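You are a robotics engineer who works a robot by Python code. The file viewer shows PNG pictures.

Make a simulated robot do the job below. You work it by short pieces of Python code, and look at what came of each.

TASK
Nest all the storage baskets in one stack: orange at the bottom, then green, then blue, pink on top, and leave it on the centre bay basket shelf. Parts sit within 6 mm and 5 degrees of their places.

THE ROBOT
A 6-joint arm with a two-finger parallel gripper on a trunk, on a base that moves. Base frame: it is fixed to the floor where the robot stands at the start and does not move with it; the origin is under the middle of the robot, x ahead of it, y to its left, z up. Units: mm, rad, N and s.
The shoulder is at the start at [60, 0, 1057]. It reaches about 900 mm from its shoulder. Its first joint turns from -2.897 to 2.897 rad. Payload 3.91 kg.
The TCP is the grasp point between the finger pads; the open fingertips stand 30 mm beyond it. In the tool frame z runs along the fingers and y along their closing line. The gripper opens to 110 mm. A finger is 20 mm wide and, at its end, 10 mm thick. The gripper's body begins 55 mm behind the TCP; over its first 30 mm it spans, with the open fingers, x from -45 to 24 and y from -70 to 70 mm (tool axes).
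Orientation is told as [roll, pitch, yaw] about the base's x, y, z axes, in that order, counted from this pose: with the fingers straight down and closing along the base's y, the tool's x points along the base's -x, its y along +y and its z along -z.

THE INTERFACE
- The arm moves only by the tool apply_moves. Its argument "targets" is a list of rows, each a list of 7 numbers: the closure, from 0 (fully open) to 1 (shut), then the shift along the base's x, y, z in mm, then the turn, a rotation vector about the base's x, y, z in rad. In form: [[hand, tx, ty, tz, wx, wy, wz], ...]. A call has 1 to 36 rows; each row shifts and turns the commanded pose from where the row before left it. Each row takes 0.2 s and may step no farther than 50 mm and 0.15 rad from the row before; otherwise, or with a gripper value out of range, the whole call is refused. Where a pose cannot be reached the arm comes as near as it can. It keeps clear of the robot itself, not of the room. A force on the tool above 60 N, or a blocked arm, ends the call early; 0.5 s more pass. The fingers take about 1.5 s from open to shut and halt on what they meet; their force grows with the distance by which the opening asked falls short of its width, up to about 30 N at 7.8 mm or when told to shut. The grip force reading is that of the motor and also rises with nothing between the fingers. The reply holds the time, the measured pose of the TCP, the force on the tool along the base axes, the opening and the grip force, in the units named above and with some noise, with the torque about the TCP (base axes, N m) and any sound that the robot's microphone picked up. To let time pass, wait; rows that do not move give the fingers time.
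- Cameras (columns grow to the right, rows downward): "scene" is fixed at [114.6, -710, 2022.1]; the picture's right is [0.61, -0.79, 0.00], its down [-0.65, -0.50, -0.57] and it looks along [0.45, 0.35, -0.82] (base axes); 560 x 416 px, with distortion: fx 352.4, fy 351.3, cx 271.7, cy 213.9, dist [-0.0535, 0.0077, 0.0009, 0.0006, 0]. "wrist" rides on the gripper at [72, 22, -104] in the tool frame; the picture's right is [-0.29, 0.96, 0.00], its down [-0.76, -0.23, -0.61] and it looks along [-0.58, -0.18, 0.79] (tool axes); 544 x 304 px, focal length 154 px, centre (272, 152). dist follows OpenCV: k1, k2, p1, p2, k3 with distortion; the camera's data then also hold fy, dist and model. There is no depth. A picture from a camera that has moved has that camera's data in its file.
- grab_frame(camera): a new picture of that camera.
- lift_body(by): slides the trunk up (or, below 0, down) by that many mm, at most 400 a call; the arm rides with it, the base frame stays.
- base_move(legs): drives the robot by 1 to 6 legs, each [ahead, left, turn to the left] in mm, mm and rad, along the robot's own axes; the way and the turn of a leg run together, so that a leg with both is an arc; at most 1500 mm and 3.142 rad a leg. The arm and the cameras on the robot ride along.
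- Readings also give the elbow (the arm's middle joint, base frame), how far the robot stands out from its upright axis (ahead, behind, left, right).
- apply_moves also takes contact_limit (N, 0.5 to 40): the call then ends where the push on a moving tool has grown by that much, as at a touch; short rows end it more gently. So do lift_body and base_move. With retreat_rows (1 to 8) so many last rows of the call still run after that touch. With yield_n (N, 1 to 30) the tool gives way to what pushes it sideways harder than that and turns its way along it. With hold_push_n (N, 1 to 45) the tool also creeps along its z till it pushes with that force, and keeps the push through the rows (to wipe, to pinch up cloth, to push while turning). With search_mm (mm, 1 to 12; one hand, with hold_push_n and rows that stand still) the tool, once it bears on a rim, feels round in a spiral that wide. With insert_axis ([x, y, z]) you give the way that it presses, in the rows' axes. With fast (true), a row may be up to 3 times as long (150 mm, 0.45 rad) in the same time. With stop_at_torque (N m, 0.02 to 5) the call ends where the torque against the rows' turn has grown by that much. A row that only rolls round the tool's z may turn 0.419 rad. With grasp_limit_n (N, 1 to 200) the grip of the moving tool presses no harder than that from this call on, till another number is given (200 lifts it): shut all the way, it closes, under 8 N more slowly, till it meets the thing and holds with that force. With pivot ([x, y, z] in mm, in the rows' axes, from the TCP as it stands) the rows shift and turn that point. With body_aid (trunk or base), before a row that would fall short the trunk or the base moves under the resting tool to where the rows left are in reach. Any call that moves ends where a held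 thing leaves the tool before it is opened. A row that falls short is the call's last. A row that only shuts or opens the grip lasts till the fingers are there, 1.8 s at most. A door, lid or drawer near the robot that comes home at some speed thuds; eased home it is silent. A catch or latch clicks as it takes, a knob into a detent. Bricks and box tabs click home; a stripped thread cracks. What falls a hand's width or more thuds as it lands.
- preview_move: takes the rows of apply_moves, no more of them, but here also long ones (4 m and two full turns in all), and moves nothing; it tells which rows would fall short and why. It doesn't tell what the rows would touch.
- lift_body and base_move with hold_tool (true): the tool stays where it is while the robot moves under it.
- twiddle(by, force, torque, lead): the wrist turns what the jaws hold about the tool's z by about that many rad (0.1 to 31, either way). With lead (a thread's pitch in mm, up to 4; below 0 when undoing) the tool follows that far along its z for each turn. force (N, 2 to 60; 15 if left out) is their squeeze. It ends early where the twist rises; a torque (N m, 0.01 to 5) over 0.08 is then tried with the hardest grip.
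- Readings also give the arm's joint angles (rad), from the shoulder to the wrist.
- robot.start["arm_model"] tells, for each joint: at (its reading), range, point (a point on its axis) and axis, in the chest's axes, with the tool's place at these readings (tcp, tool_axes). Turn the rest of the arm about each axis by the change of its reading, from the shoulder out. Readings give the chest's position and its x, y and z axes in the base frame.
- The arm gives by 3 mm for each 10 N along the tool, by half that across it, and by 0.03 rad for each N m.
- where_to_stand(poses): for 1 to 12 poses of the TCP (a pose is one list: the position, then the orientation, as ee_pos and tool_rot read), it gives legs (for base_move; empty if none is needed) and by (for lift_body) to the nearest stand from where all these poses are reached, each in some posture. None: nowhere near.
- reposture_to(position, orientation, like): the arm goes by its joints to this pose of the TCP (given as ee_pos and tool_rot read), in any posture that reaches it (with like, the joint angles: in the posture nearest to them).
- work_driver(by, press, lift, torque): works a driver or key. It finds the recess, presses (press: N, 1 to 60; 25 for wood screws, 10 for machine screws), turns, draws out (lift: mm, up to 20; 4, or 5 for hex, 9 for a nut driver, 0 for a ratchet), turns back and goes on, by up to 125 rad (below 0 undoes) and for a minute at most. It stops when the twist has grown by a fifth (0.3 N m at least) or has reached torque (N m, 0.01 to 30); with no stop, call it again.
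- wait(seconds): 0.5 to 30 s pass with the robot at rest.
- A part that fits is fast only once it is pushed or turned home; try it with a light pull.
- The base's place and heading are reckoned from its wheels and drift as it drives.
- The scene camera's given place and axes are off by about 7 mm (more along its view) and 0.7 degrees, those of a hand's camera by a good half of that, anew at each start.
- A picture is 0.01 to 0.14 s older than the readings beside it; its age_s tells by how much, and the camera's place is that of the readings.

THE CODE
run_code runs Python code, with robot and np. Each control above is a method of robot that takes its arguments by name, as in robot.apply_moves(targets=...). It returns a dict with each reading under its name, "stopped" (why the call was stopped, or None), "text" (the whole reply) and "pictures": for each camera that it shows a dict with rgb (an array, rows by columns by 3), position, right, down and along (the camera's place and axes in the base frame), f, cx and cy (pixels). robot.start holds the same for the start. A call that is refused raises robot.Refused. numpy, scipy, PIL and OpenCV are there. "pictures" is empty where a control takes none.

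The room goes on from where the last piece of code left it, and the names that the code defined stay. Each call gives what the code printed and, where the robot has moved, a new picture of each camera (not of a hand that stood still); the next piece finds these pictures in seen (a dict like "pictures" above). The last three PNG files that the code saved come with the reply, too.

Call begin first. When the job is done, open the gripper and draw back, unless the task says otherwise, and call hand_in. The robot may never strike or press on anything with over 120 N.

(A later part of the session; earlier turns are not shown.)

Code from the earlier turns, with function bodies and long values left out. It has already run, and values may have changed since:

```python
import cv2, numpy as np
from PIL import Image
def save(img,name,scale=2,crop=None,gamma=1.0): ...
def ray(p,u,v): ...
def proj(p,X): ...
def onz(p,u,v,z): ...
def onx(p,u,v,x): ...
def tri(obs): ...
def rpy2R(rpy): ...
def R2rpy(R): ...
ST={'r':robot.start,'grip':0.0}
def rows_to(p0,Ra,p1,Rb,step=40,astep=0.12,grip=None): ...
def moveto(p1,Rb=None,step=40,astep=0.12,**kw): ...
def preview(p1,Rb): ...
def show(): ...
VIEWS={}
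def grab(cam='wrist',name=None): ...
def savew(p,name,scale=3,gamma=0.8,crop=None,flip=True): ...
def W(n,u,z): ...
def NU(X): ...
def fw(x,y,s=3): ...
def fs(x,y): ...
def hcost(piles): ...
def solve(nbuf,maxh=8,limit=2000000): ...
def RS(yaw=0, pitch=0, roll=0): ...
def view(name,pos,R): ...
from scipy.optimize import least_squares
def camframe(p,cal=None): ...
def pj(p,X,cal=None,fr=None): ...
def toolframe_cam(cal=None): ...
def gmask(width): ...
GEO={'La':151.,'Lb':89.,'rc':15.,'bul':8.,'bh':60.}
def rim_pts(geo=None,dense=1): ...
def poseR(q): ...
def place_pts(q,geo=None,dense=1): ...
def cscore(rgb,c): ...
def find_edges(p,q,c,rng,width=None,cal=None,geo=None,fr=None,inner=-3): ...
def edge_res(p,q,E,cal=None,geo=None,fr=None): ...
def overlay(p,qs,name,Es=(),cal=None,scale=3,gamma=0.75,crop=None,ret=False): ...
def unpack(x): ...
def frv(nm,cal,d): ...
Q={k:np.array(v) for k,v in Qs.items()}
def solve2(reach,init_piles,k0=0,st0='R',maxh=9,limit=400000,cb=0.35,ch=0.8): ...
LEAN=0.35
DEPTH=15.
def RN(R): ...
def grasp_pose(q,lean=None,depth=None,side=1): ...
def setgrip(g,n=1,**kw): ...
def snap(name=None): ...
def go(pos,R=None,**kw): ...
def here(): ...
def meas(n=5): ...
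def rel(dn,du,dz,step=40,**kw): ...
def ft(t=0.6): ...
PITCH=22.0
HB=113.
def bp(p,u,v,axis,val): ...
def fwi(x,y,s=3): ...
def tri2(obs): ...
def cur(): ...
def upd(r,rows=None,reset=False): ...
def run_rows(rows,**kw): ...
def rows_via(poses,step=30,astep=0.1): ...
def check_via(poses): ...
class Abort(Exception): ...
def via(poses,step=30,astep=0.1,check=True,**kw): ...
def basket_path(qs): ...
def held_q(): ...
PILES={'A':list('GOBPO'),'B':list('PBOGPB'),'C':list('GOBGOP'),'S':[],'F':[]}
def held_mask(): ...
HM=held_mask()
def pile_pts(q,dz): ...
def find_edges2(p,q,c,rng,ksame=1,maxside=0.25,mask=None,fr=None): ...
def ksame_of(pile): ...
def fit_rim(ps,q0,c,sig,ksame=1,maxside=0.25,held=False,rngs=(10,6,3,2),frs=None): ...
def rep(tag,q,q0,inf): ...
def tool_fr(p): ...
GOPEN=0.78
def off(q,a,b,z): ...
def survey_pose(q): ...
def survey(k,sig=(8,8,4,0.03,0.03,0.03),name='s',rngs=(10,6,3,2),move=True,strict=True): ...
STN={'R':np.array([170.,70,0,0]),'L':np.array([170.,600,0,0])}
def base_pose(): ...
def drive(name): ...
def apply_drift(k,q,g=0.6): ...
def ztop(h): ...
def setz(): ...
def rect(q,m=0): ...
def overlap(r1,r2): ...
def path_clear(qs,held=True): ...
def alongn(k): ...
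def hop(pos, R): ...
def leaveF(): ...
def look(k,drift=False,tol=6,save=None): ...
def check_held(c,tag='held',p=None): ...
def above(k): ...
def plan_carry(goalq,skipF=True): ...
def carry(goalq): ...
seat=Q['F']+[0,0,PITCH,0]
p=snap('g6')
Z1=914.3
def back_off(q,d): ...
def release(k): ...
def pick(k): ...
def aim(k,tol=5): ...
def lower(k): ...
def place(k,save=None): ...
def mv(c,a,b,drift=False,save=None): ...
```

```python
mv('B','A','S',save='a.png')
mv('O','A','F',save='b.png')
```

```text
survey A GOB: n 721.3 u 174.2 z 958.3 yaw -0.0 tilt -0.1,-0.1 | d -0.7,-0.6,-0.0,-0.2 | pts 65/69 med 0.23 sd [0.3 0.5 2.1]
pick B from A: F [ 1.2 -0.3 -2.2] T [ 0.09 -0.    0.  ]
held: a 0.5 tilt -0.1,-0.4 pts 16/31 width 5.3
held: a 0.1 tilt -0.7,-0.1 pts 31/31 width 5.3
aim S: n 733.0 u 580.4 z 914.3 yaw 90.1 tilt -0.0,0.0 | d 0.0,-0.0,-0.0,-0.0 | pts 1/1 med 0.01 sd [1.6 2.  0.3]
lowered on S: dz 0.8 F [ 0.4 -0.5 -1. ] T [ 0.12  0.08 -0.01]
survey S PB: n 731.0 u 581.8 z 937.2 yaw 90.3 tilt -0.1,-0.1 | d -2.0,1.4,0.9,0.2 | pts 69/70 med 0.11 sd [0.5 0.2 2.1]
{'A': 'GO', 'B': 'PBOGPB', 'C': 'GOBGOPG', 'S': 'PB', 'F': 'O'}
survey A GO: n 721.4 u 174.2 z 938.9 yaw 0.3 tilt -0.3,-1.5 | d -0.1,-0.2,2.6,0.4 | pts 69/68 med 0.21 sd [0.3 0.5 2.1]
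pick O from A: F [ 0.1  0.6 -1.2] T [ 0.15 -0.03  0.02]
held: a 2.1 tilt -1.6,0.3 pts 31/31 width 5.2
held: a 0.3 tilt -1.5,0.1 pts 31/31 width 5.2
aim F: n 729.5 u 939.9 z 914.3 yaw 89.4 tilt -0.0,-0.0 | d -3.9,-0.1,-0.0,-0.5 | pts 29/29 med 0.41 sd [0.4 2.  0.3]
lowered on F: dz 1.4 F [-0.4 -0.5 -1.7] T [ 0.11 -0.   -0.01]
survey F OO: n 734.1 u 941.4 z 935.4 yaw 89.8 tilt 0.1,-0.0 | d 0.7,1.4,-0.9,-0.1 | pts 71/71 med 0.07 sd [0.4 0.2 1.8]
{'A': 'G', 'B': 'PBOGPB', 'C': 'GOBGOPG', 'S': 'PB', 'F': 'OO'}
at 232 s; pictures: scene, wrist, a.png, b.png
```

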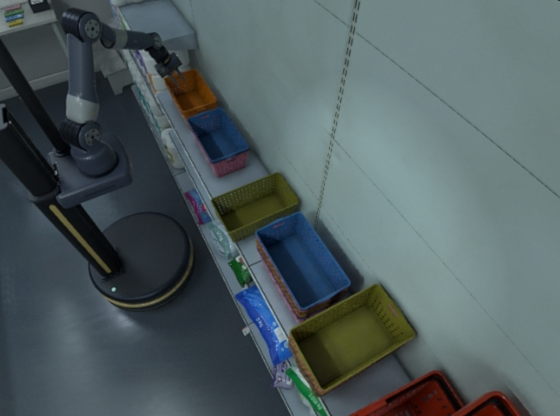

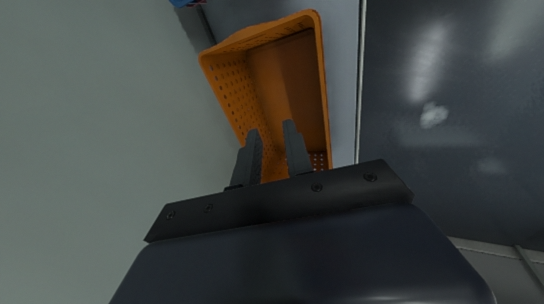

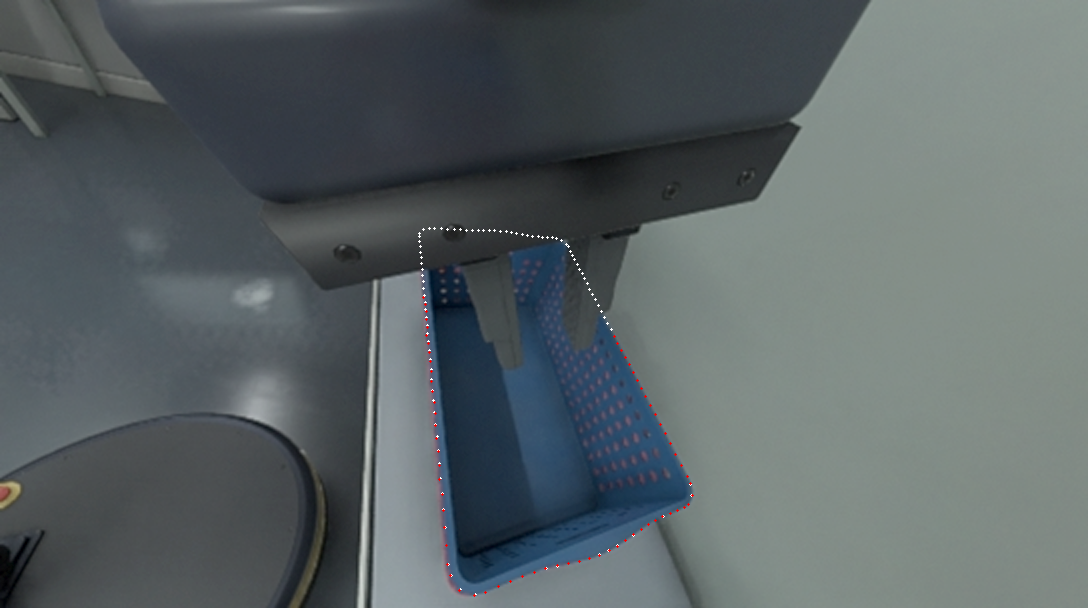

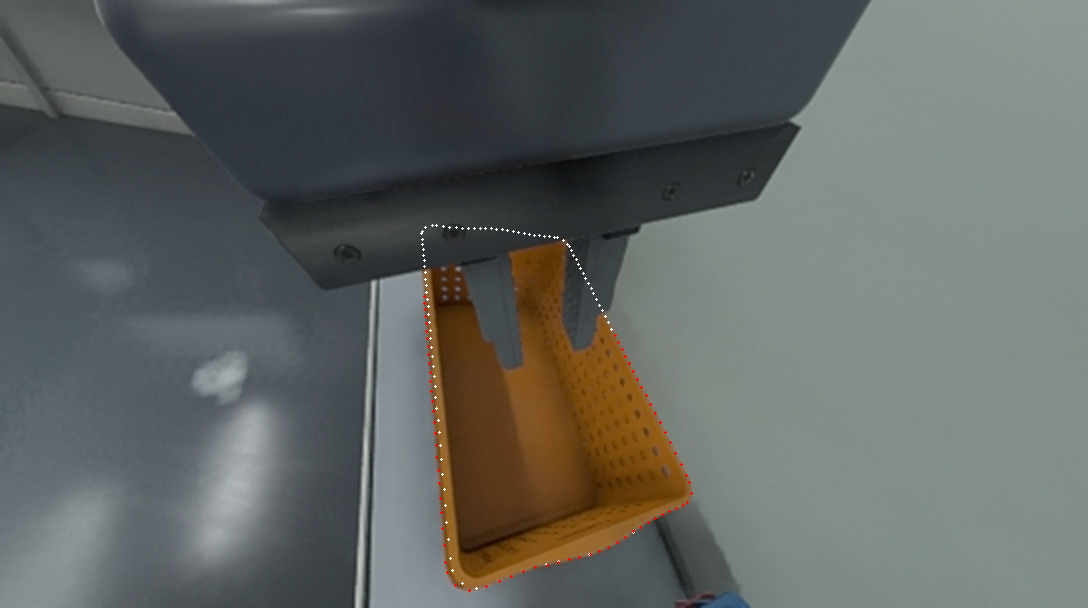

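```python
STN['wall']=np.array([Q['A'][0]+163,300,0,0.])
def alongn(k): return Q[k][3]<0.5
def path_clear(qs):
    wall=STN['wall'][0]
    for a,b in zip(qs[:-1],qs[1:]):
        for t in np.linspace(0,1,25):
            q=np.array(a[:4])*(1-t)+np.array(b[:4])*t; r=rect(q)
            if r[:,0].max()>wall: raise Abort(f'wall {q}')
            if r[:,1].min()<Q['C'][1]-115 or r[:,1].max()>Q['F'][1]+200: raise Abort(f'side {q}')
            for k in PILES:
                if PILES[k] and q[2]-HB<Q[k][2]+10 and overlap(r,rect(Q[k],12)): raise Abort(f'path meets {k} at {q}')
def plan_carry(goalq):
    h=held_q(); g=np.array(goalq,float); nt=STN['wall'][0]-213
    lo,hi=sorted([h[1],g[1]])
    zs=[Q[k][2] for k in PILES if PILES[k] and k!='F' and rect(Q[k])[:,1].max()+195>lo and rect(Q[k])[:,1].min()-195<hi]
    zc=max([z+HB+20 for z in zs]+[Z1+40])
    rot=abs(g[3]-h[3])>0.3; toF=g[1]>Q['S'][1]+100
    qs=[h]
    def add(n,u,z,y):
        q=np.array([n,u,z,y])
        if np.abs((q-qs[-1])*[1,1,1,100]).max()>1: qs.append(q)
    z0=max(zc,h[2])
    if z0>h[2]+1: add(h[0]-(15 if h[3]<0.5 else 0),h[1],z0,h[3])
    sg=np.sign(g[1]-h[1])
    if rot or h[3]<0.5: add(nt,h[1]+(sg*70 if abs(g[1]-h[1])>200 and h[1]<Q['S'][1]-200 else 0),z0,h[3])
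    if toF:
        um=Q['S'][1]-15; zF=max(g[2],z0)
        if rot: add(nt,max(um,qs[-1][1]),min(zF,z0+120),g[3])
        if zF>qs[-1][2]+1: add(min(qs[-1][0],Q['F'][0]),max(um,qs[-1][1]),zF,g[3])
        add(g[0],g[1],zF,g[3])
    else:
        z1=max(g[2],z0)
        if rot: add(nt,g[1]-sg*15,z1,g[3])
        add(g[0],g[1],z1,g[3])
    add(*g)
    return qs
def aim_pose(k):
    if not PILES[k]: return above(k)
    q=off(Q[k],-55,-33,HB+22)
    for j in PILES:
        if PILES[j] and j!=k and overlap(rect(q),rect(Q[j],14)): q[2]=max(q[2],Q[j][2]+HB+20)
    return q
def aim(k,tol=5,drift=False,save=None):
    upd(robot.wait(seconds=0.5))
    qh,infh,p=check_held(ST['held'])
    if np.abs(qh[4:]).max()>0.045 or infh['n']<12: overlay(p,[],'bad.png',infh['E']); raise Abort('held off')
    if PILES[k]:
        s=12 if drift else 3
        q,inf=fit_rim([p],Q[k],PILES[k][-1],[s,s,0.3,0.015,1e-4,1e-4],ksame_of(PILES[k]),maxside=0.17,held=True,rngs=(12,6,3,2) if drift else (6,3,2)); rep('aim '+k,q,Q[k],inf)
        ST['last']=(p,q,inf)
        if save: overlay(p,[q],save,inf['E'],scale=2)
        d=q[:4]-Q[k]
        if np.hypot(d[0],d[1])>(20 if drift else tol) or abs(d[3])>0.025: overlay(p,[q],'bad.png',inf['E']); raise Abort('aim off')
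        good=inf['n']>=20 and inf['med']<0.4
        if drift:
            if not good or inf['sd'][:2].max()>1.5: overlay(p,[q],'bad.png',inf['E']); raise Abort('aim poor')
            apply_drift(k,q,0.4)
        elif good: Q[k][[0,1,3]]+=0.4*d[[0,1,3]]
def place(k,save=None,drift=False,saveaim=None):
    carry(aim_pose(k)); aim(k,drift=drift,save=saveaim)
    h=held_q(); g=above(k); qs=[h,np.r_[g[:2],max(h[2],g[2]),g[3]],g]; path_clear(qs)
    via(basket_path(qs),step=25)
    lower(k); look(k,save=save)
def mv(c,a,b,drift=False,save=None,saveaim=None):
    assert PILES[a][-1]==c,(PILES,a,c)
    look(a,drift=drift); pick(a); place(b,save,saveaim=saveaim)
    print({k:''.join(v) for k,v in PILES.items()})
def travel(name):
    # empty hand: park it high, ahead of the base, then drive
    leaveF()
    b=base_pose(); z=max(Q[k][2] for k in 'ABCS' if PILES[k])+150
    hop(np.array([b[0]+450,b[1]-100,max(z,1130)]),RS(np.pi/2,0,-LEAN))
    drive(name)
travel('R')
mv('B','B','S',drift=True,save='b.png',saveaim='a.png')
```

```text
base [171.215  76.066   0.     -0.001] target [167.65   79.717   0.     -0.001]
survey B PBOGPB: n 718.3 u -176.3 z 1022.5 yaw 89.7 tilt 0.1,-0.0 | d -2.4,-9.0,-1.8,-0.4 | pts 64/64 med 0.13 sd [0.4 0.3 0.9]
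pick B from B: F [ 0.6 -0.1 -2.2] T [0.16 0.02 0.  ]
held: a -1.2 tilt 0.5,0.0 pts 31/31 width 4.9
held: a -1.2 tilt 1.0,-0.0 pts 31/31 width 4.9
aim S: n 733.1 u 572.5 z 936.3 yaw 89.8 tilt 0.0,-0.0 | d 1.2,-0.0,0.0,-0.2 | pts 29/29 med 0.26 sd [0.3 3.  0.3]
lowered on S: dz 1.9 F [-0.  -1.1 -0.4] T [ 0.08  0.02 -0.03]
survey S PBB: n 733.0 u 570.1 z 957.9 yaw 90.0 tilt 0.0,0.1 | d 0.6,-2.4,-0.4,0.1 | pts 72/72 med 0.10 sd [0.4 0.2 1.8]
{'A': 'G', 'B': 'PBOGP', 'C': 'GOBGOPG', 'S': 'PBB', 'F': 'OO'}
at 270 s; pictures: scene, wrist, a.png, b.png
```

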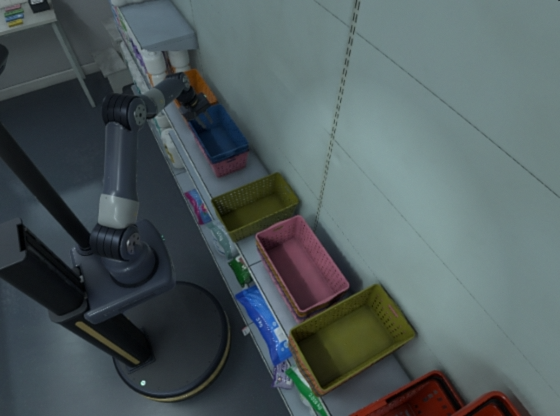

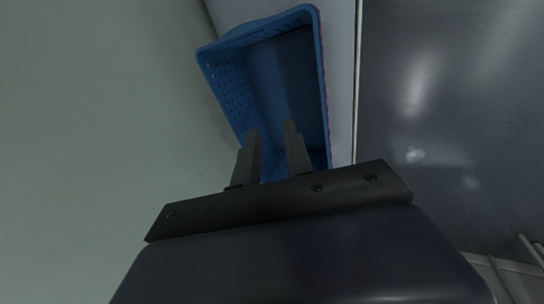

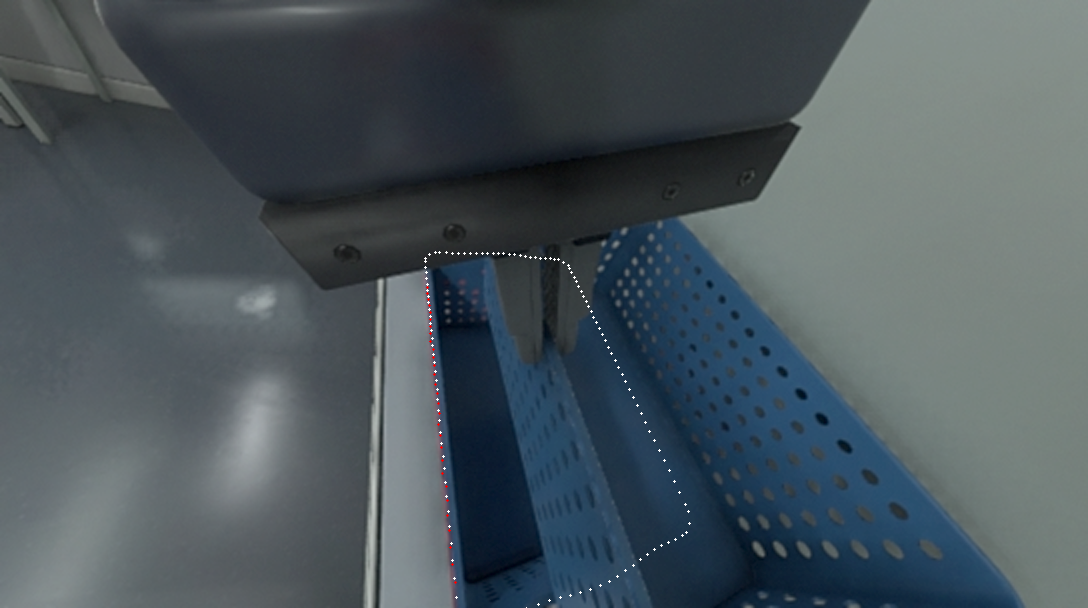

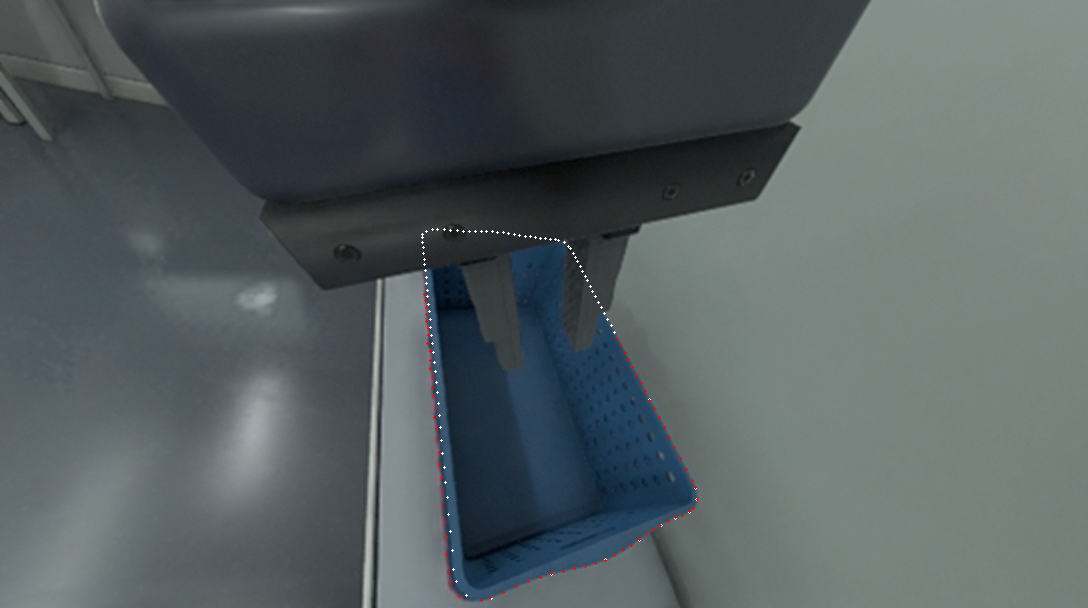

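```python
def aim_pose(k):
    if not PILES[k]: return above(k)
    q=off(Q[k],-85,-33,HB+22)
    for j in PILES:
        if PILES[j] and j!=k and overlap(rect(q),rect(Q[j],14)): q[2]=max(q[2],Q[j][2]+HB+20)
    return q
def drive(name):
    b=base_pose(); t=STN[name]; d=poseR(b).T@(t[:3]-b[:3]); turn=t[3]-b[3]
    legs=[[float(d[0]),float(d[1]),0.]]
    if abs(turn)>0.012: legs.append([0.,0.,float(turn)])
    r=upd(robot.base_move(legs=legs),reset=True); ST['at']=name
    if r.get('stopped'): raise Abort(r['stopped'])
    r=upd(robot.wait(seconds=0.6),reset=True)
    du=0.017*(base_pose()[1]-b[1])
    for D_ in (Q,STN):
        for kk in D_: D_[kk][1]+=du
    print('base',np.round(base_pose(),3),'target',np.round(t,3))
apply_drift.__defaults__=(0.35,)
mv('G','C','S',saveaim='a.png')
mv('G','A','S',save='b.png')
```

```text
survey C GOBGOPG: n 714.3 u -458.6 z 1045.9 yaw -0.6 tilt -0.0,-0.2 | d -2.4,-1.9,-0.4,-0.3 | pts 69/69 med 0.07 sd [0.3 0.5 2.1]
pick G from C: F [ 0.2 -0.6 -0.6] T [ 0.07 -0.    0.02]
held: a 1.5 tilt 6.6,0.1 pts 32/32 width 4.6
Traceback (most recent call last):
  File "code33", line 20, in <module>
    mv('G','C','S',saveaim='a.png')
    ~~^^^^^^^^^^^^^^^^^^^^^^^^^^^^^
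  File "code32", line 67, in mv
    look(a,drift=drift); pick(a); place(b,save,saveaim=saveaim)
                         ~~~~^^^
  File "code30", line 26, in pick
    if np.abs(qh[4:]).max()>0.04 or infh['n']<12: overlay(p,[],'bad.png',infh['E']); raise Abort('held off')
                                                                                     ^^^^^^^^^^^^^^^^^^^^^^^
Abort: held off
at 286 s; pictures: scene, wrist, bad.png
```

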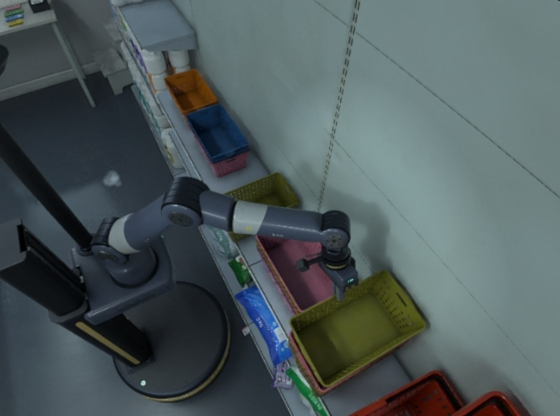

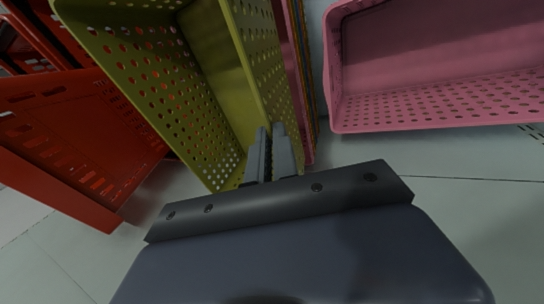

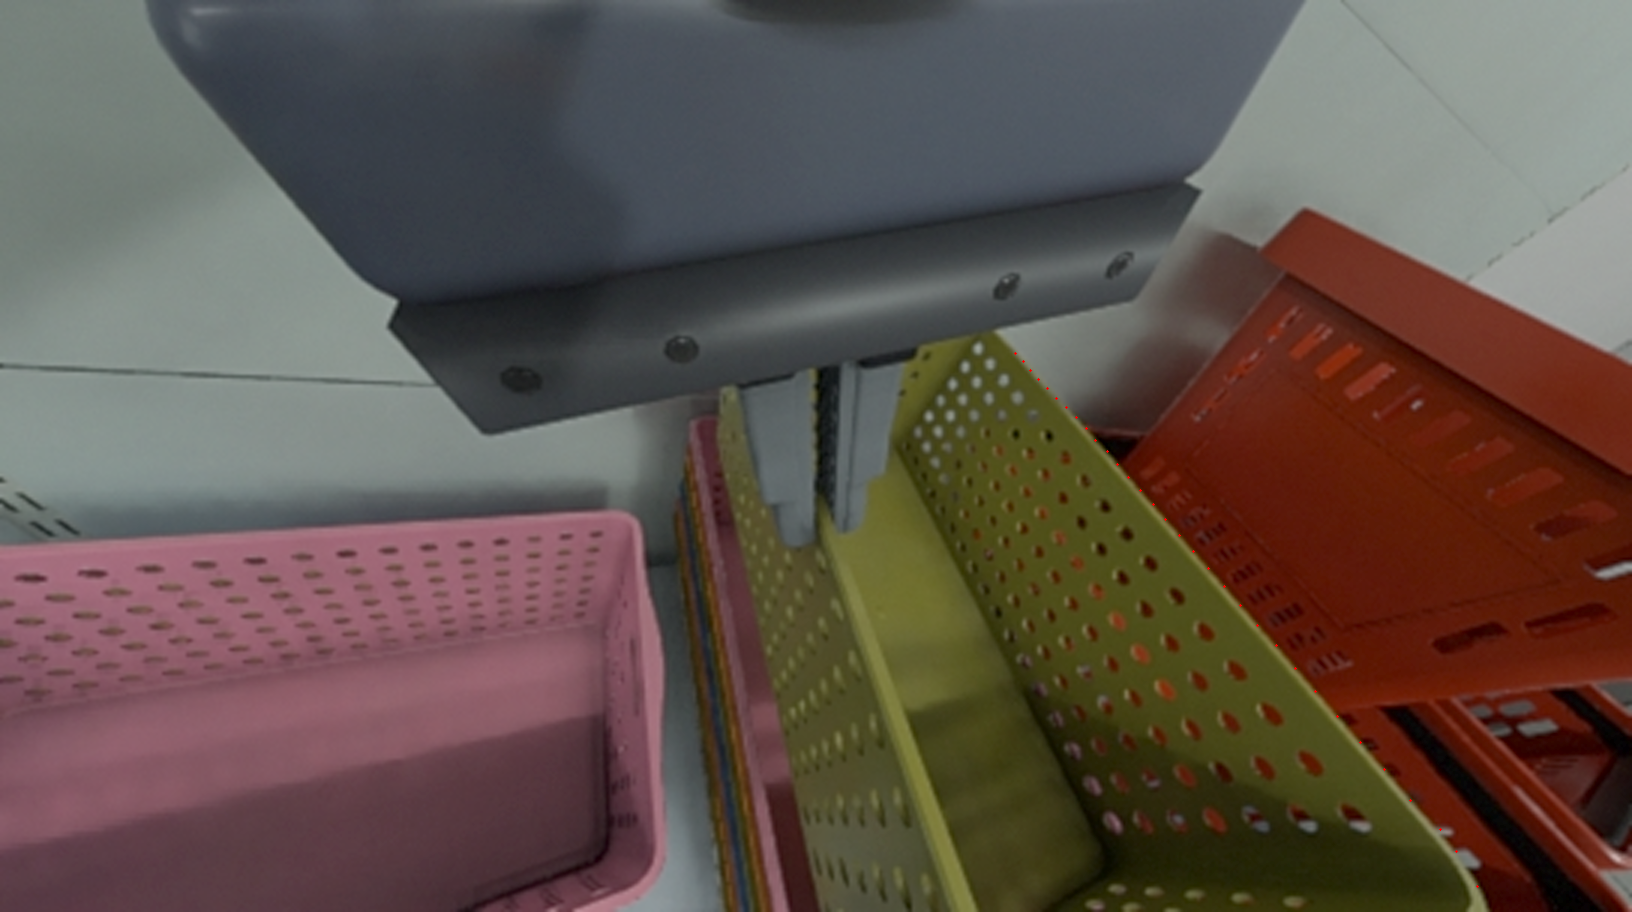

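```python
LEAN0=0.35
def set_lean(l):
    global LEAN,HM
    LEAN=l; HM=held_mask()
def level(qh):
    h=held_q()
    set_lean(LEAN+qh[4])
    via([grasp_pose(h+[0,0,4,0])],step=10,astep=0.03,check=False)
    upd(robot.wait(seconds=0.5))
    return check_held(ST['held'],'levelled')
qh,infh,p=check_held('G')
qh,infh,p=level(qh); print(LEAN,held_q(),ft(1.0))
q,inf=fit_rim([p],Q['C'],'P',[3,3,0.3,0.015,1e-4,1e-4],1,maxside=0.33,held=True,rngs=(6,3,2)); rep('C',q,Q['C'],inf)
overlay(p,[held_q(),Q['C']],'a.png',infh['E'])
a=cv2.resize(VIEWS['g5']['rgb'][90:170,235:305],None,fx=10,fy=10,interpolation=cv2.INTER_CUBIC)
b=cv2.resize(p['rgb'][90:170,235:305],None,fx=10,fy=10,interpolation=cv2.INTER_CUBIC)
Image.fromarray(np.hstack([a[::-1,::-1],b[::-1,::-1]])).save('b.png')
```

```text
held: a 1.5 tilt 6.6,0.1 pts 32/32 width 4.6
levelled: a 0.7 tilt -4.9,0.2 pts 33/33 width 4.6
0.46527872656115443 [ 708.454 -457.234 1156.507   -0.008] (array([-0.214,  0.452, -1.1  ]), array([ 0.156, -0.003,  0.01 ]))
C: n 714.6 u -456.4 z 1024.3 yaw -0.4 tilt -0.0,0.0 | d -0.4,1.6,-0.0,0.0 | pts 31/32 med 0.18 sd [2.2 0.3 0.3]
at 289 s; pictures: scene, wrist, a.png, b.png
```

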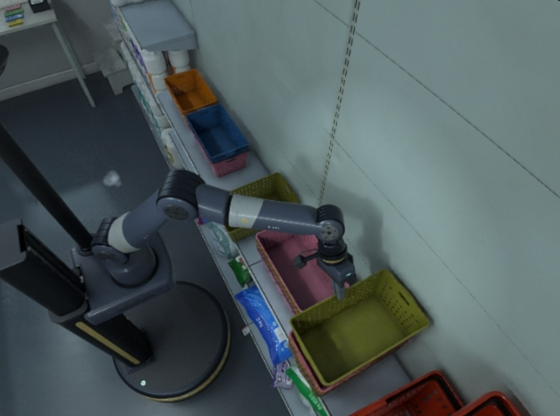

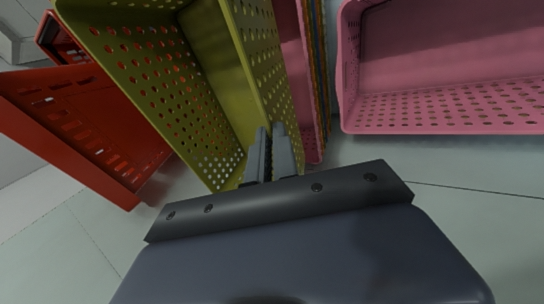

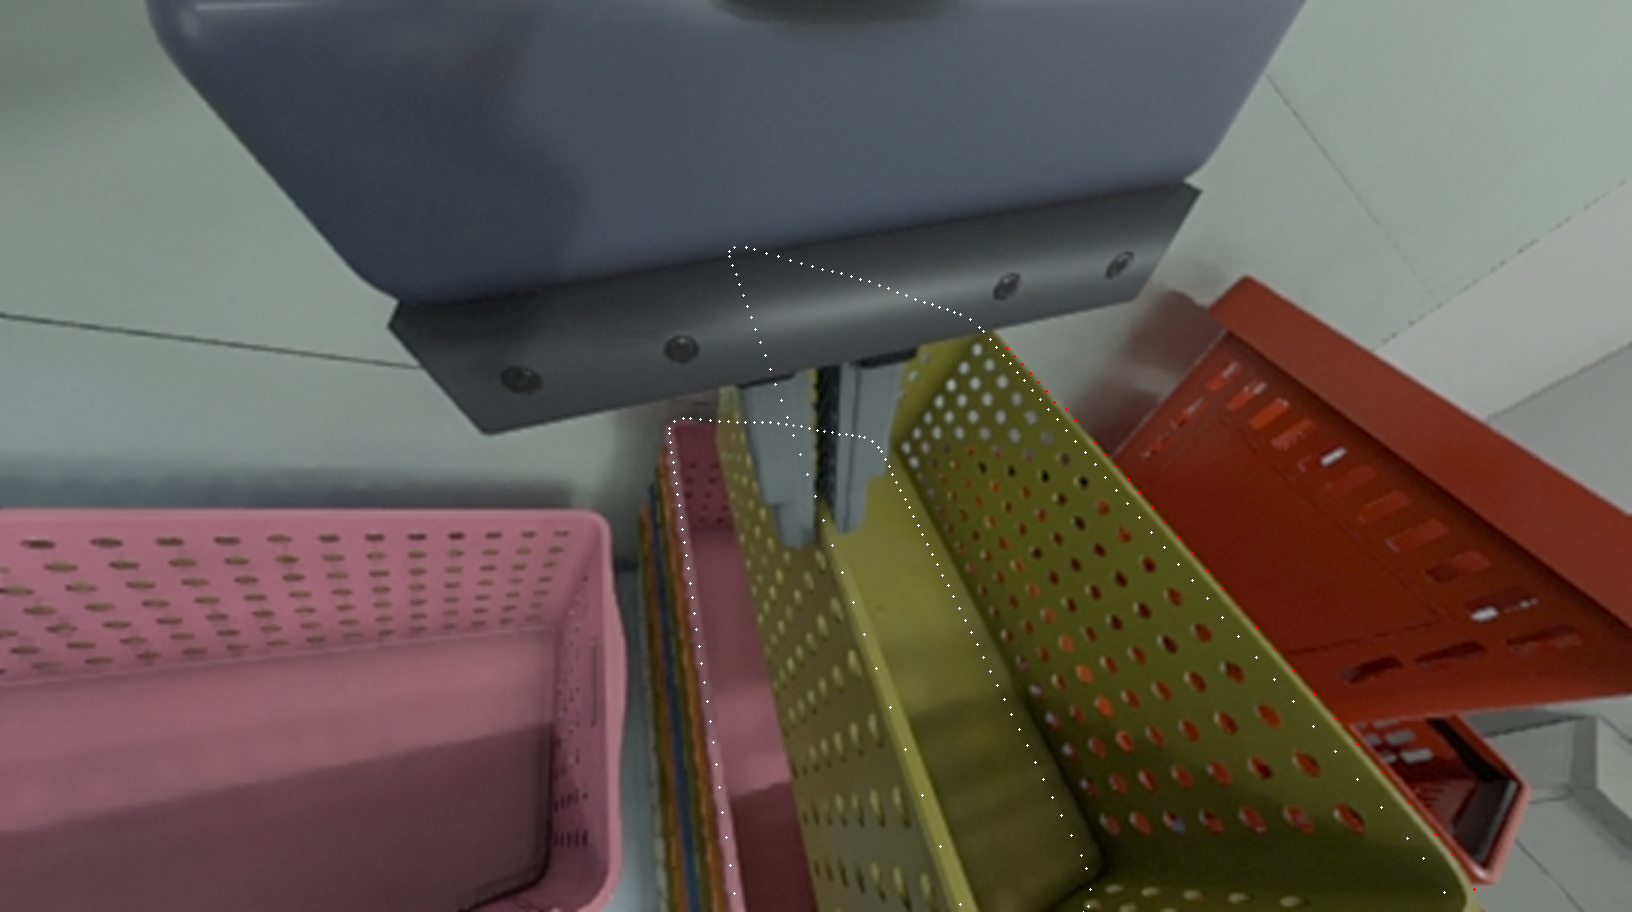

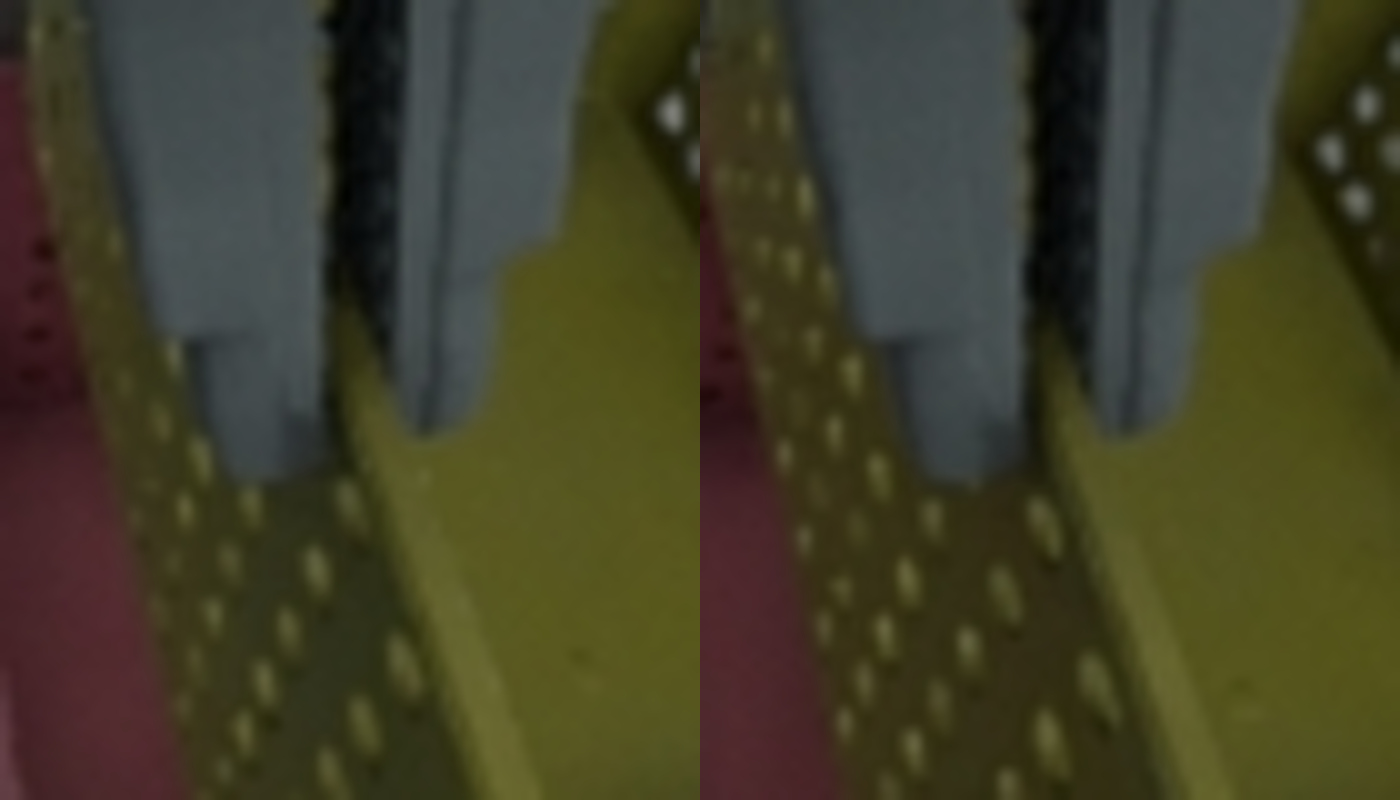

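```python
def check_held(c,tag='held',p=None):
    p=p or snap('h'); fr=tool_fr(p); m=gmask(p['width'])
    lip=np.array([0,GEO['Lb']-3.3,-1.]); sig=np.array([4,0.06,0.03,0.01])
    def toq(y):
        y=y*sig; q=np.array([0,0,0,y[3],y[1],y[2]]); q[:3]=lip+[y[0],0,0]-poseR(q)@lip; return q
    y=np.zeros(4)
    for rng in (12,6,3,2):
        E,nv=find_edges2(p,toq(y),c,rng,1,0.0,m,fr)
        def raw(y):
            X,_,_=place_pts(toq(y)); uv,_=pj(p,X[E[:,0].astype(int)],None,fr); return np.sum((uv-E[:,1:3])*E[:,3:5],1)
        def res(y):
            e=raw(y)/max(0.5,rng/5); return np.r_[np.sign(e)*np.sqrt(2*np.log1p(e*e/2))*0.5,y]
        y=least_squares(res,y).x
    qh=toq(y); infh={'n':len(E),'vis':nv,'E':[E]}
    print(f"{tag}: a {y[0]*4:.1f} tilt {np.degrees(qh[4]):.1f},{np.degrees(qh[5]):.1f} pts {len(E)}/{nv} width {ST['r']['width']} lean {LEAN:.3f}")
    return qh,infh,p
def settle_held(qh,infh,p):
    if abs(qh[4])>0.16 or abs(qh[5])>0.04 or infh['n']<12: overlay(p,[],'bad.png',infh['E']); raise Abort('held off')
    if abs(qh[4])>0.012:
        qh,infh,p=level(qh)
        if abs(qh[4])>0.025: overlay(p,[],'bad.png',infh['E']); raise Abort('not level')
    return qh,infh,p
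def release(k):
    global DEPTH
    c=ST['held']; setgrip(GOPEN)
    if ST['r']['width']<20: setgrip(GOPEN)
    z=RN(cur()[1])[:,2]; rel(*(-40*z),step=12)
    PILES[k].append(c); setz(); ST['held']=None; DEPTH=16.5; set_lean(LEAN0)
def pick(k):
    c=PILES[k][-1]; q=Q[k].copy()
    if abs(ST['grip']-GOPEN)>1e-6: setgrip(GOPEN)
    via([back_off(q,45)],step=25)
    via([grasp_pose(q)],step=10,contact_limit=3,check=False)
    setgrip(0.88); r=setgrip(1.0,2)
    if not 3.3<r['width']<6.8: raise Abort(f"width {r['width']}")
    rel(0,0,20,step=5)
    PILES[k].pop(); setz(); ST['held']=c
    f,t=ft(0.6); tq=poseR(q).T@t
    print(f'pick {c} from {k}: F {np.round(f,1)} T {np.round(tq,2)}')
    if tq[0]>0.26 or f[2]<-3.6: raise Abort('too heavy')
    back=-6 if alongn(k) else 0
    hz=(HB-PITCH+20) if PILES[k] else 45
    via([grasp_pose(q+[back*0.3,0,45 if PILES[k] else 30,0]),grasp_pose(q+[back,0,hz,0])],step=15,check=False)
    settle_held(*check_held(c))
settle_held(*check_held('G'))
place('S',saveaim='a.png',save='b.png')
```

```text
held: a 1.7 tilt -2.6,0.2 pts 33/33 width 4.6 lean 0.465
levelled: a 0.9 tilt 0.1,0.1 pts 33/33 width 4.9 lean 0.420
held: a 0.8 tilt 0.4,0.1 pts 33/33 width 4.9 lean 0.420
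aim S: n 733.3 u 571.3 z 958.3 yaw 90.1 tilt 0.0,0.0 | d 0.5,0.5,0.0,0.2 | pts 39/39 med 0.22 sd [0.4 0.4 0.3]
STOPPED: stopped in row 5: the force on the tool changed by as much as was asked; the commanded pose now lies on the row's line, as far along as the tool got
pose reset [ 0.061 -1.271  1.703] [ 0.004 -0.002  0.001]
lowered on S: dz 2.9 F [ 0.7  0.3 -0.4] T [ 0.12 -0.15  0.02]
survey S PBBG: n 734.5 u 571.4 z 980.8 yaw 90.0 tilt -0.0,-0.2 | d 1.5,0.4,0.5,0.0 | pts 69/69 med 0.09 sd [0.5 0.3 2.1]
at 312 s; pictures: scene, wrist, a.png, b.png
```

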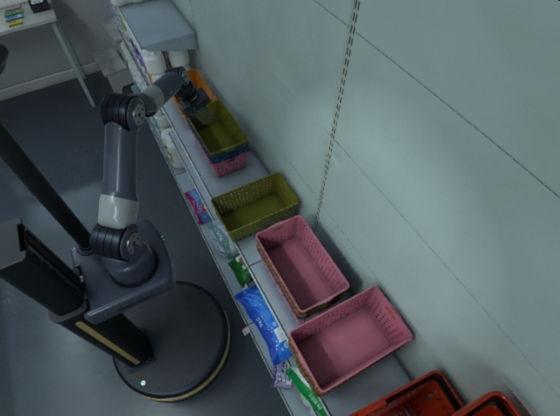

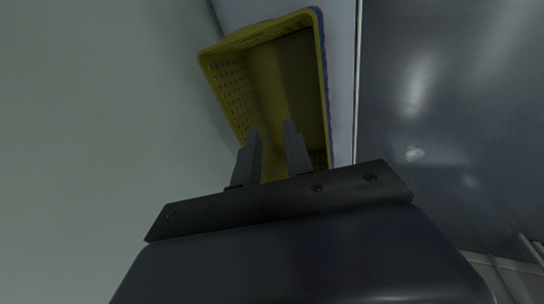

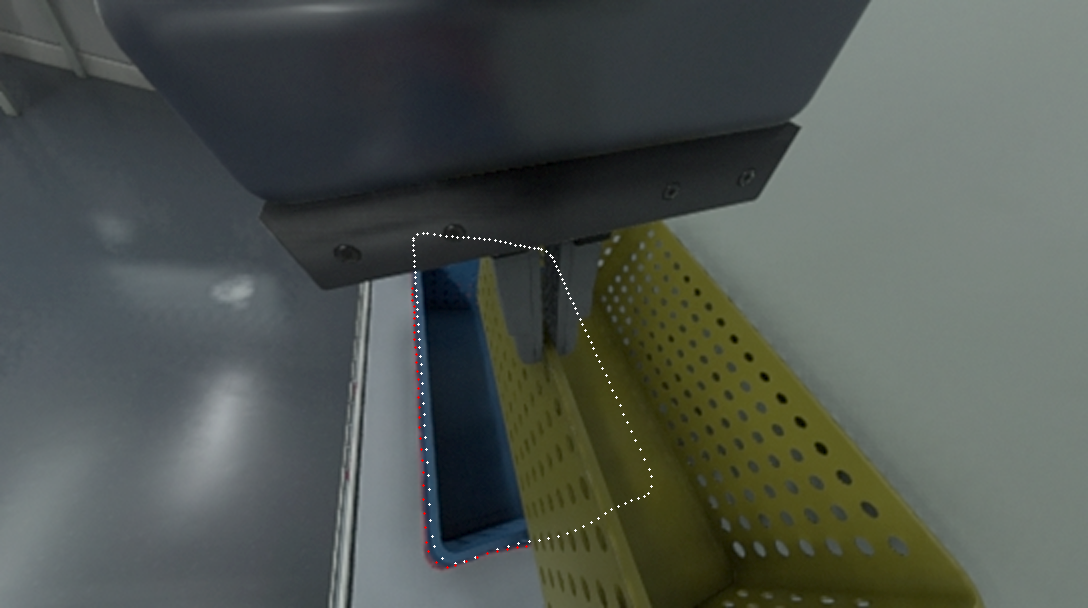

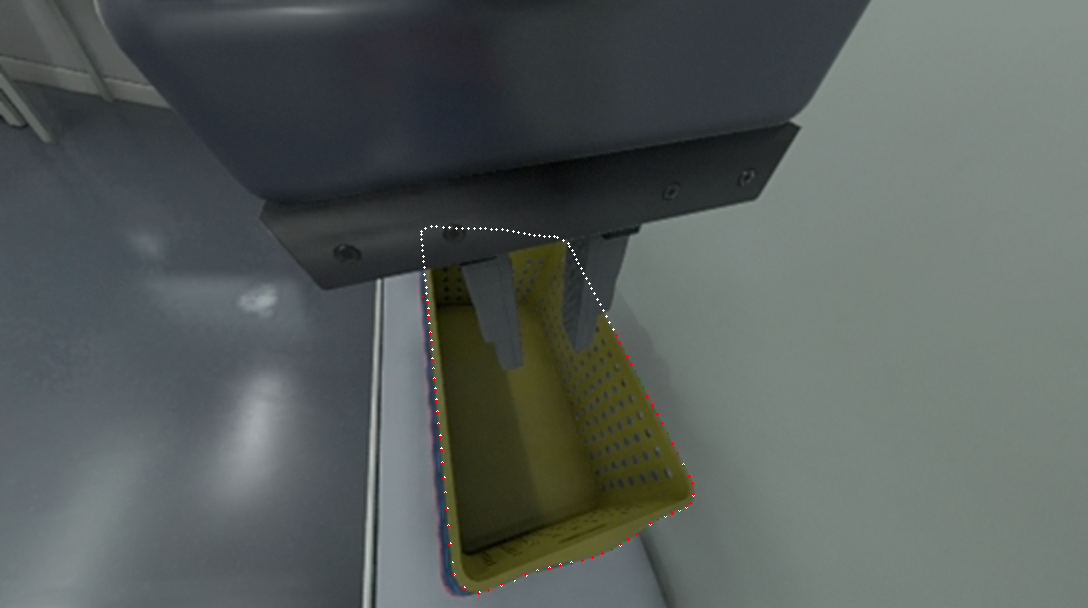

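```python
mv('G','A','S',save='a.png')
Q['A']=np.array([Q['S'][0]-6,Q['S'][1]-372,0,Q['S'][3]]); setz(); print(Q)
mv('P','B','A',save='b.png')
```

```text
survey A G: n 720.5 u 163.5 z 916.2 yaw 0.1 tilt -0.1,-1.3 | d 0.3,-1.8,1.9,0.2 | pts 68/68 med 0.23 sd [0.3 0.5 2.1]
pick G from A: F [ 0.2  0.1 -0.8] T [0.13 0.01 0.  ]
held: a 0.3 tilt -2.9,-0.1 pts 30/30 width 5.1 lean 0.350
levelled: a 0.2 tilt -0.1,-0.1 pts 30/30 width 5.1 lean 0.300
held: a 0.4 tilt -0.0,0.1 pts 30/30 width 5.0 lean 0.300
aim S: n 734.8 u 571.6 z 980.3 yaw 89.8 tilt -0.0,-0.0 | d 0.7,0.4,-0.0,-0.3 | pts 35/35 med 0.14 sd [0.4 0.5 0.3]
lowered on S: dz 1.0 F [-0.7 -0.6 -1. ] T [ 0.12  0.02 -0.04]
survey S PBBGG: n 733.7 u 572.8 z 1001.9 yaw 89.8 tilt 0.1,-0.1 | d -0.7,1.4,-0.4,-0.1 | pts 72/73 med 0.12 sd [0.4 0.3 1.8]
{'A': '', 'B': 'PBOGP', 'C': 'GOBGOP', 'S': 'PBBGG', 'F': 'OO'}
{'A': array([727.816, 200.386, 892.3  ,   1.568]), 'B': array([ 718.146, -176.206, 1002.3  ,    1.565]), 'C': array([ 715.061, -458.009, 1024.3  ,   -0.008]), 'S': array([ 733.816,  572.386, 1002.3  ,    1.568]), 'F': array([735.432, 932.055, 936.3  ,   1.565])}
survey B PBOGP: n 717.5 u -176.8 z 1001.6 yaw 89.7 tilt 0.1,0.1 | d -0.6,-0.6,-0.7,-0.0 | pts 69/69 med 0.10 sd [0.5 0.2 2.1]
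pick P from B: F [ 0.6  0.6 -1.3] T [ 0.13 -0.02  0.  ]
held: a -0.9 tilt -0.5,0.1 pts 31/31 width 4.8 lean 0.350
held: a -1.0 tilt -0.5,0.1 pts 31/31 width 4.8 lean 0.350
lowered on A: dz 1.9 F [ 0.5 -0.3  0.2] T [ 0.1   0.02 -0.05]
survey A P: n 727.8 u 199.7 z 916.1 yaw 89.9 tilt -0.3,-0.1 | d 0.0,-0.7,1.8,0.1 | pts 69/69 med 0.08 sd [0.5 0.3 2.1]
{'A': 'P', 'B': 'PBOG', 'C': 'GOBGOP', 'S': 'PBBGG', 'F': 'OO'}
at 375 s; pictures: scene, wrist, a.png, b.png
```

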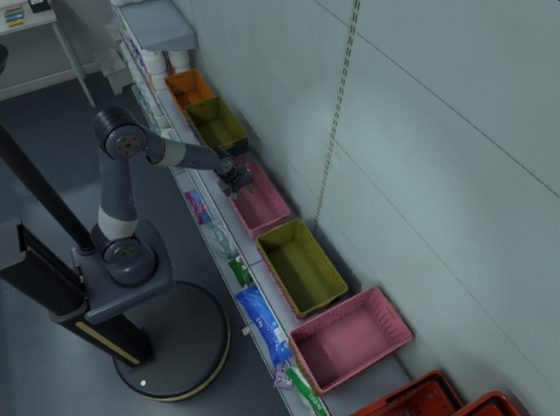

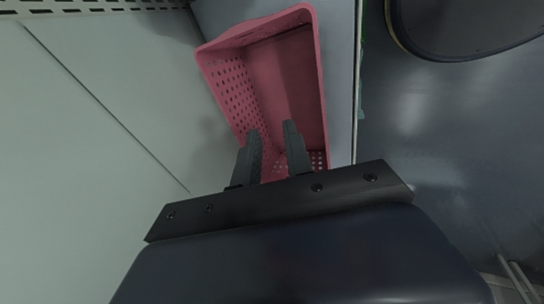

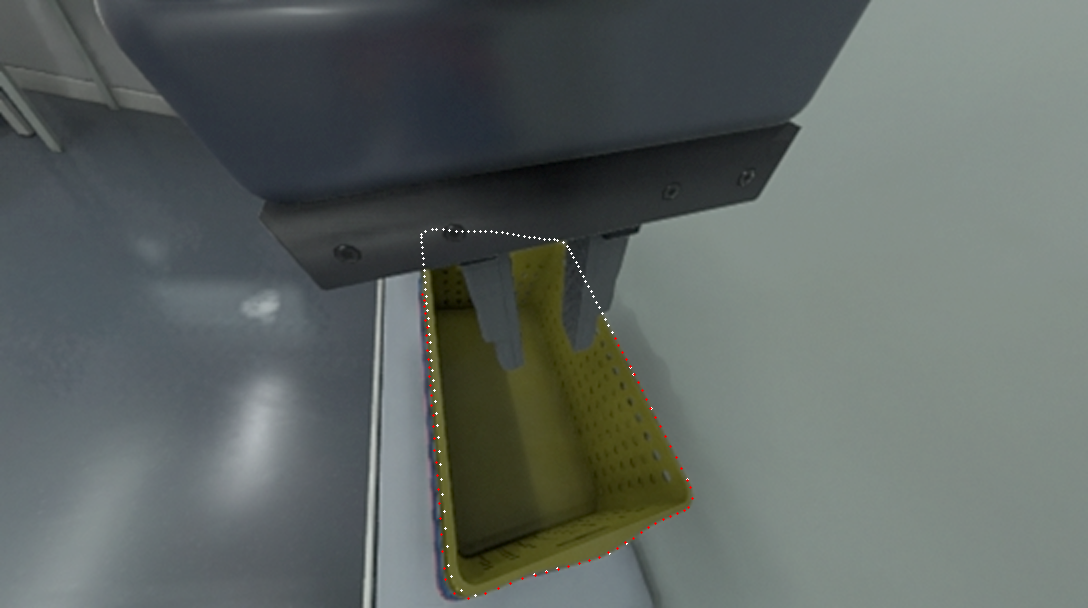

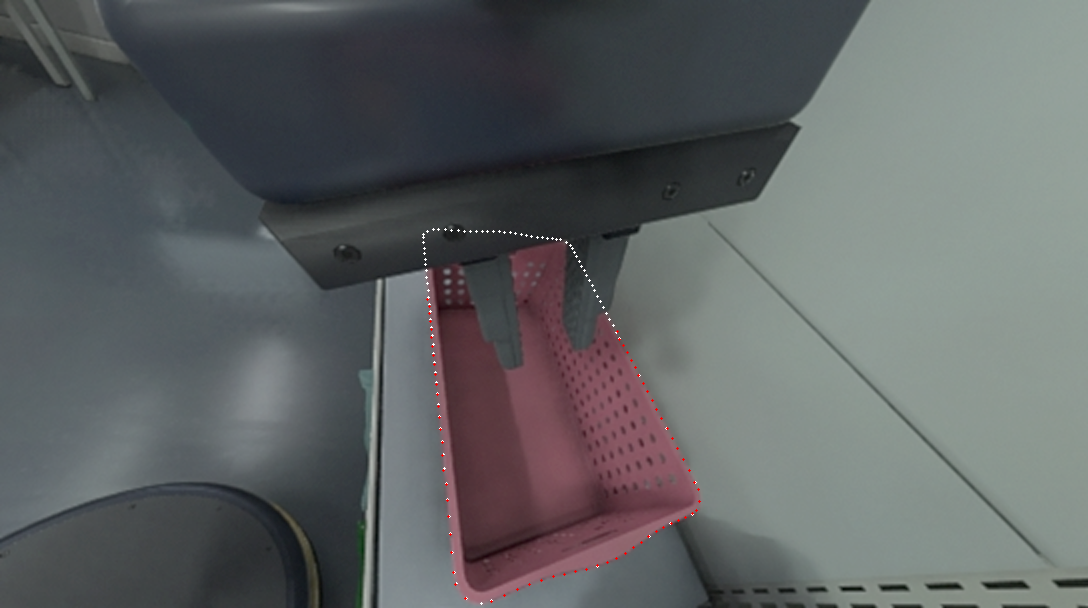

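```python
mv('G','B','S',save='a.png')
mv('P','C','A',save='b.png')
```

```text
survey B PBOG: n 715.7 u -176.5 z 979.5 yaw 89.8 tilt 0.0,0.2 | d -2.0,0.1,-0.8,0.1 | pts 68/68 med 0.11 sd [0.4 0.3 2.1]
pick G from B: F [-0.1 -0.2 -1.9] T [0.12 0.01 0.02]
held: a -1.4 tilt -1.9,0.3 pts 30/31 width 5.0 lean 0.350
levelled: a -1.4 tilt -0.0,0.3 pts 30/30 width 5.0 lean 0.317
held: a -1.5 tilt -0.2,0.2 pts 30/30 width 5.0 lean 0.317
aim S: n 732.8 u 572.2 z 1002.3 yaw 90.0 tilt 0.0,-0.0 | d -1.0,-0.2,-0.0,0.2 | pts 38/38 med 0.26 sd [0.4 0.5 0.3]
lowered on S: dz 1.1 F [ 0.2  0.1 -2.1] T [ 0.15 -0.02  0.01]
survey S PBBGGG: n 732.8 u 571.0 z 1022.6 yaw 90.0 tilt -0.0,-0.1 | d -0.6,-1.3,-1.7,0.1 | pts 75/75 med 0.11 sd [0.7 0.2 1.5]
{'A': 'P', 'B': 'PBO', 'C': 'GOBGOP', 'S': 'PBBGGG', 'F': 'OO'}
survey C GOBGOP: n 714.9 u -456.9 z 1025.2 yaw -0.4 tilt -0.3,-0.2 | d -0.2,1.2,0.9,0.0 | pts 67/68 med 0.13 sd [0.2 0.4 2.1]
pick P from C: F [-0.3  0.1 -1.1] T [ 0.08 -0.01  0.02]
held: a -0.4 tilt -0.5,-0.2 pts 31/31 width 5.2 lean 0.350
held: a -0.5 tilt -0.3,-0.1 pts 31/31 width 5.2 lean 0.350
aim A: n 728.0 u 198.9 z 914.3 yaw 89.7 tilt -0.0,-0.0 | d 0.1,-1.0,-0.0,-0.2 | pts 41/41 med 0.11 sd [0.4 0.4 0.3]
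lowered on A: dz 1.6 F [-0.1  0.2  0.4] T [ 0.09  0.05 -0.03]
survey A PP: n 727.7 u 200.7 z 936.4 yaw 89.9 tilt -0.0,-0.0 | d -0.3,1.2,0.1,0.1 | pts 72/72 med 0.07 sd [0.4 0.2 1.8]
{'A': 'PP', 'B': 'PBO', 'C': 'GOBGO', 'S': 'PBBGGG', 'F': 'OO'}
at 444 s; pictures: scene, wrist, a.png, b.png
```

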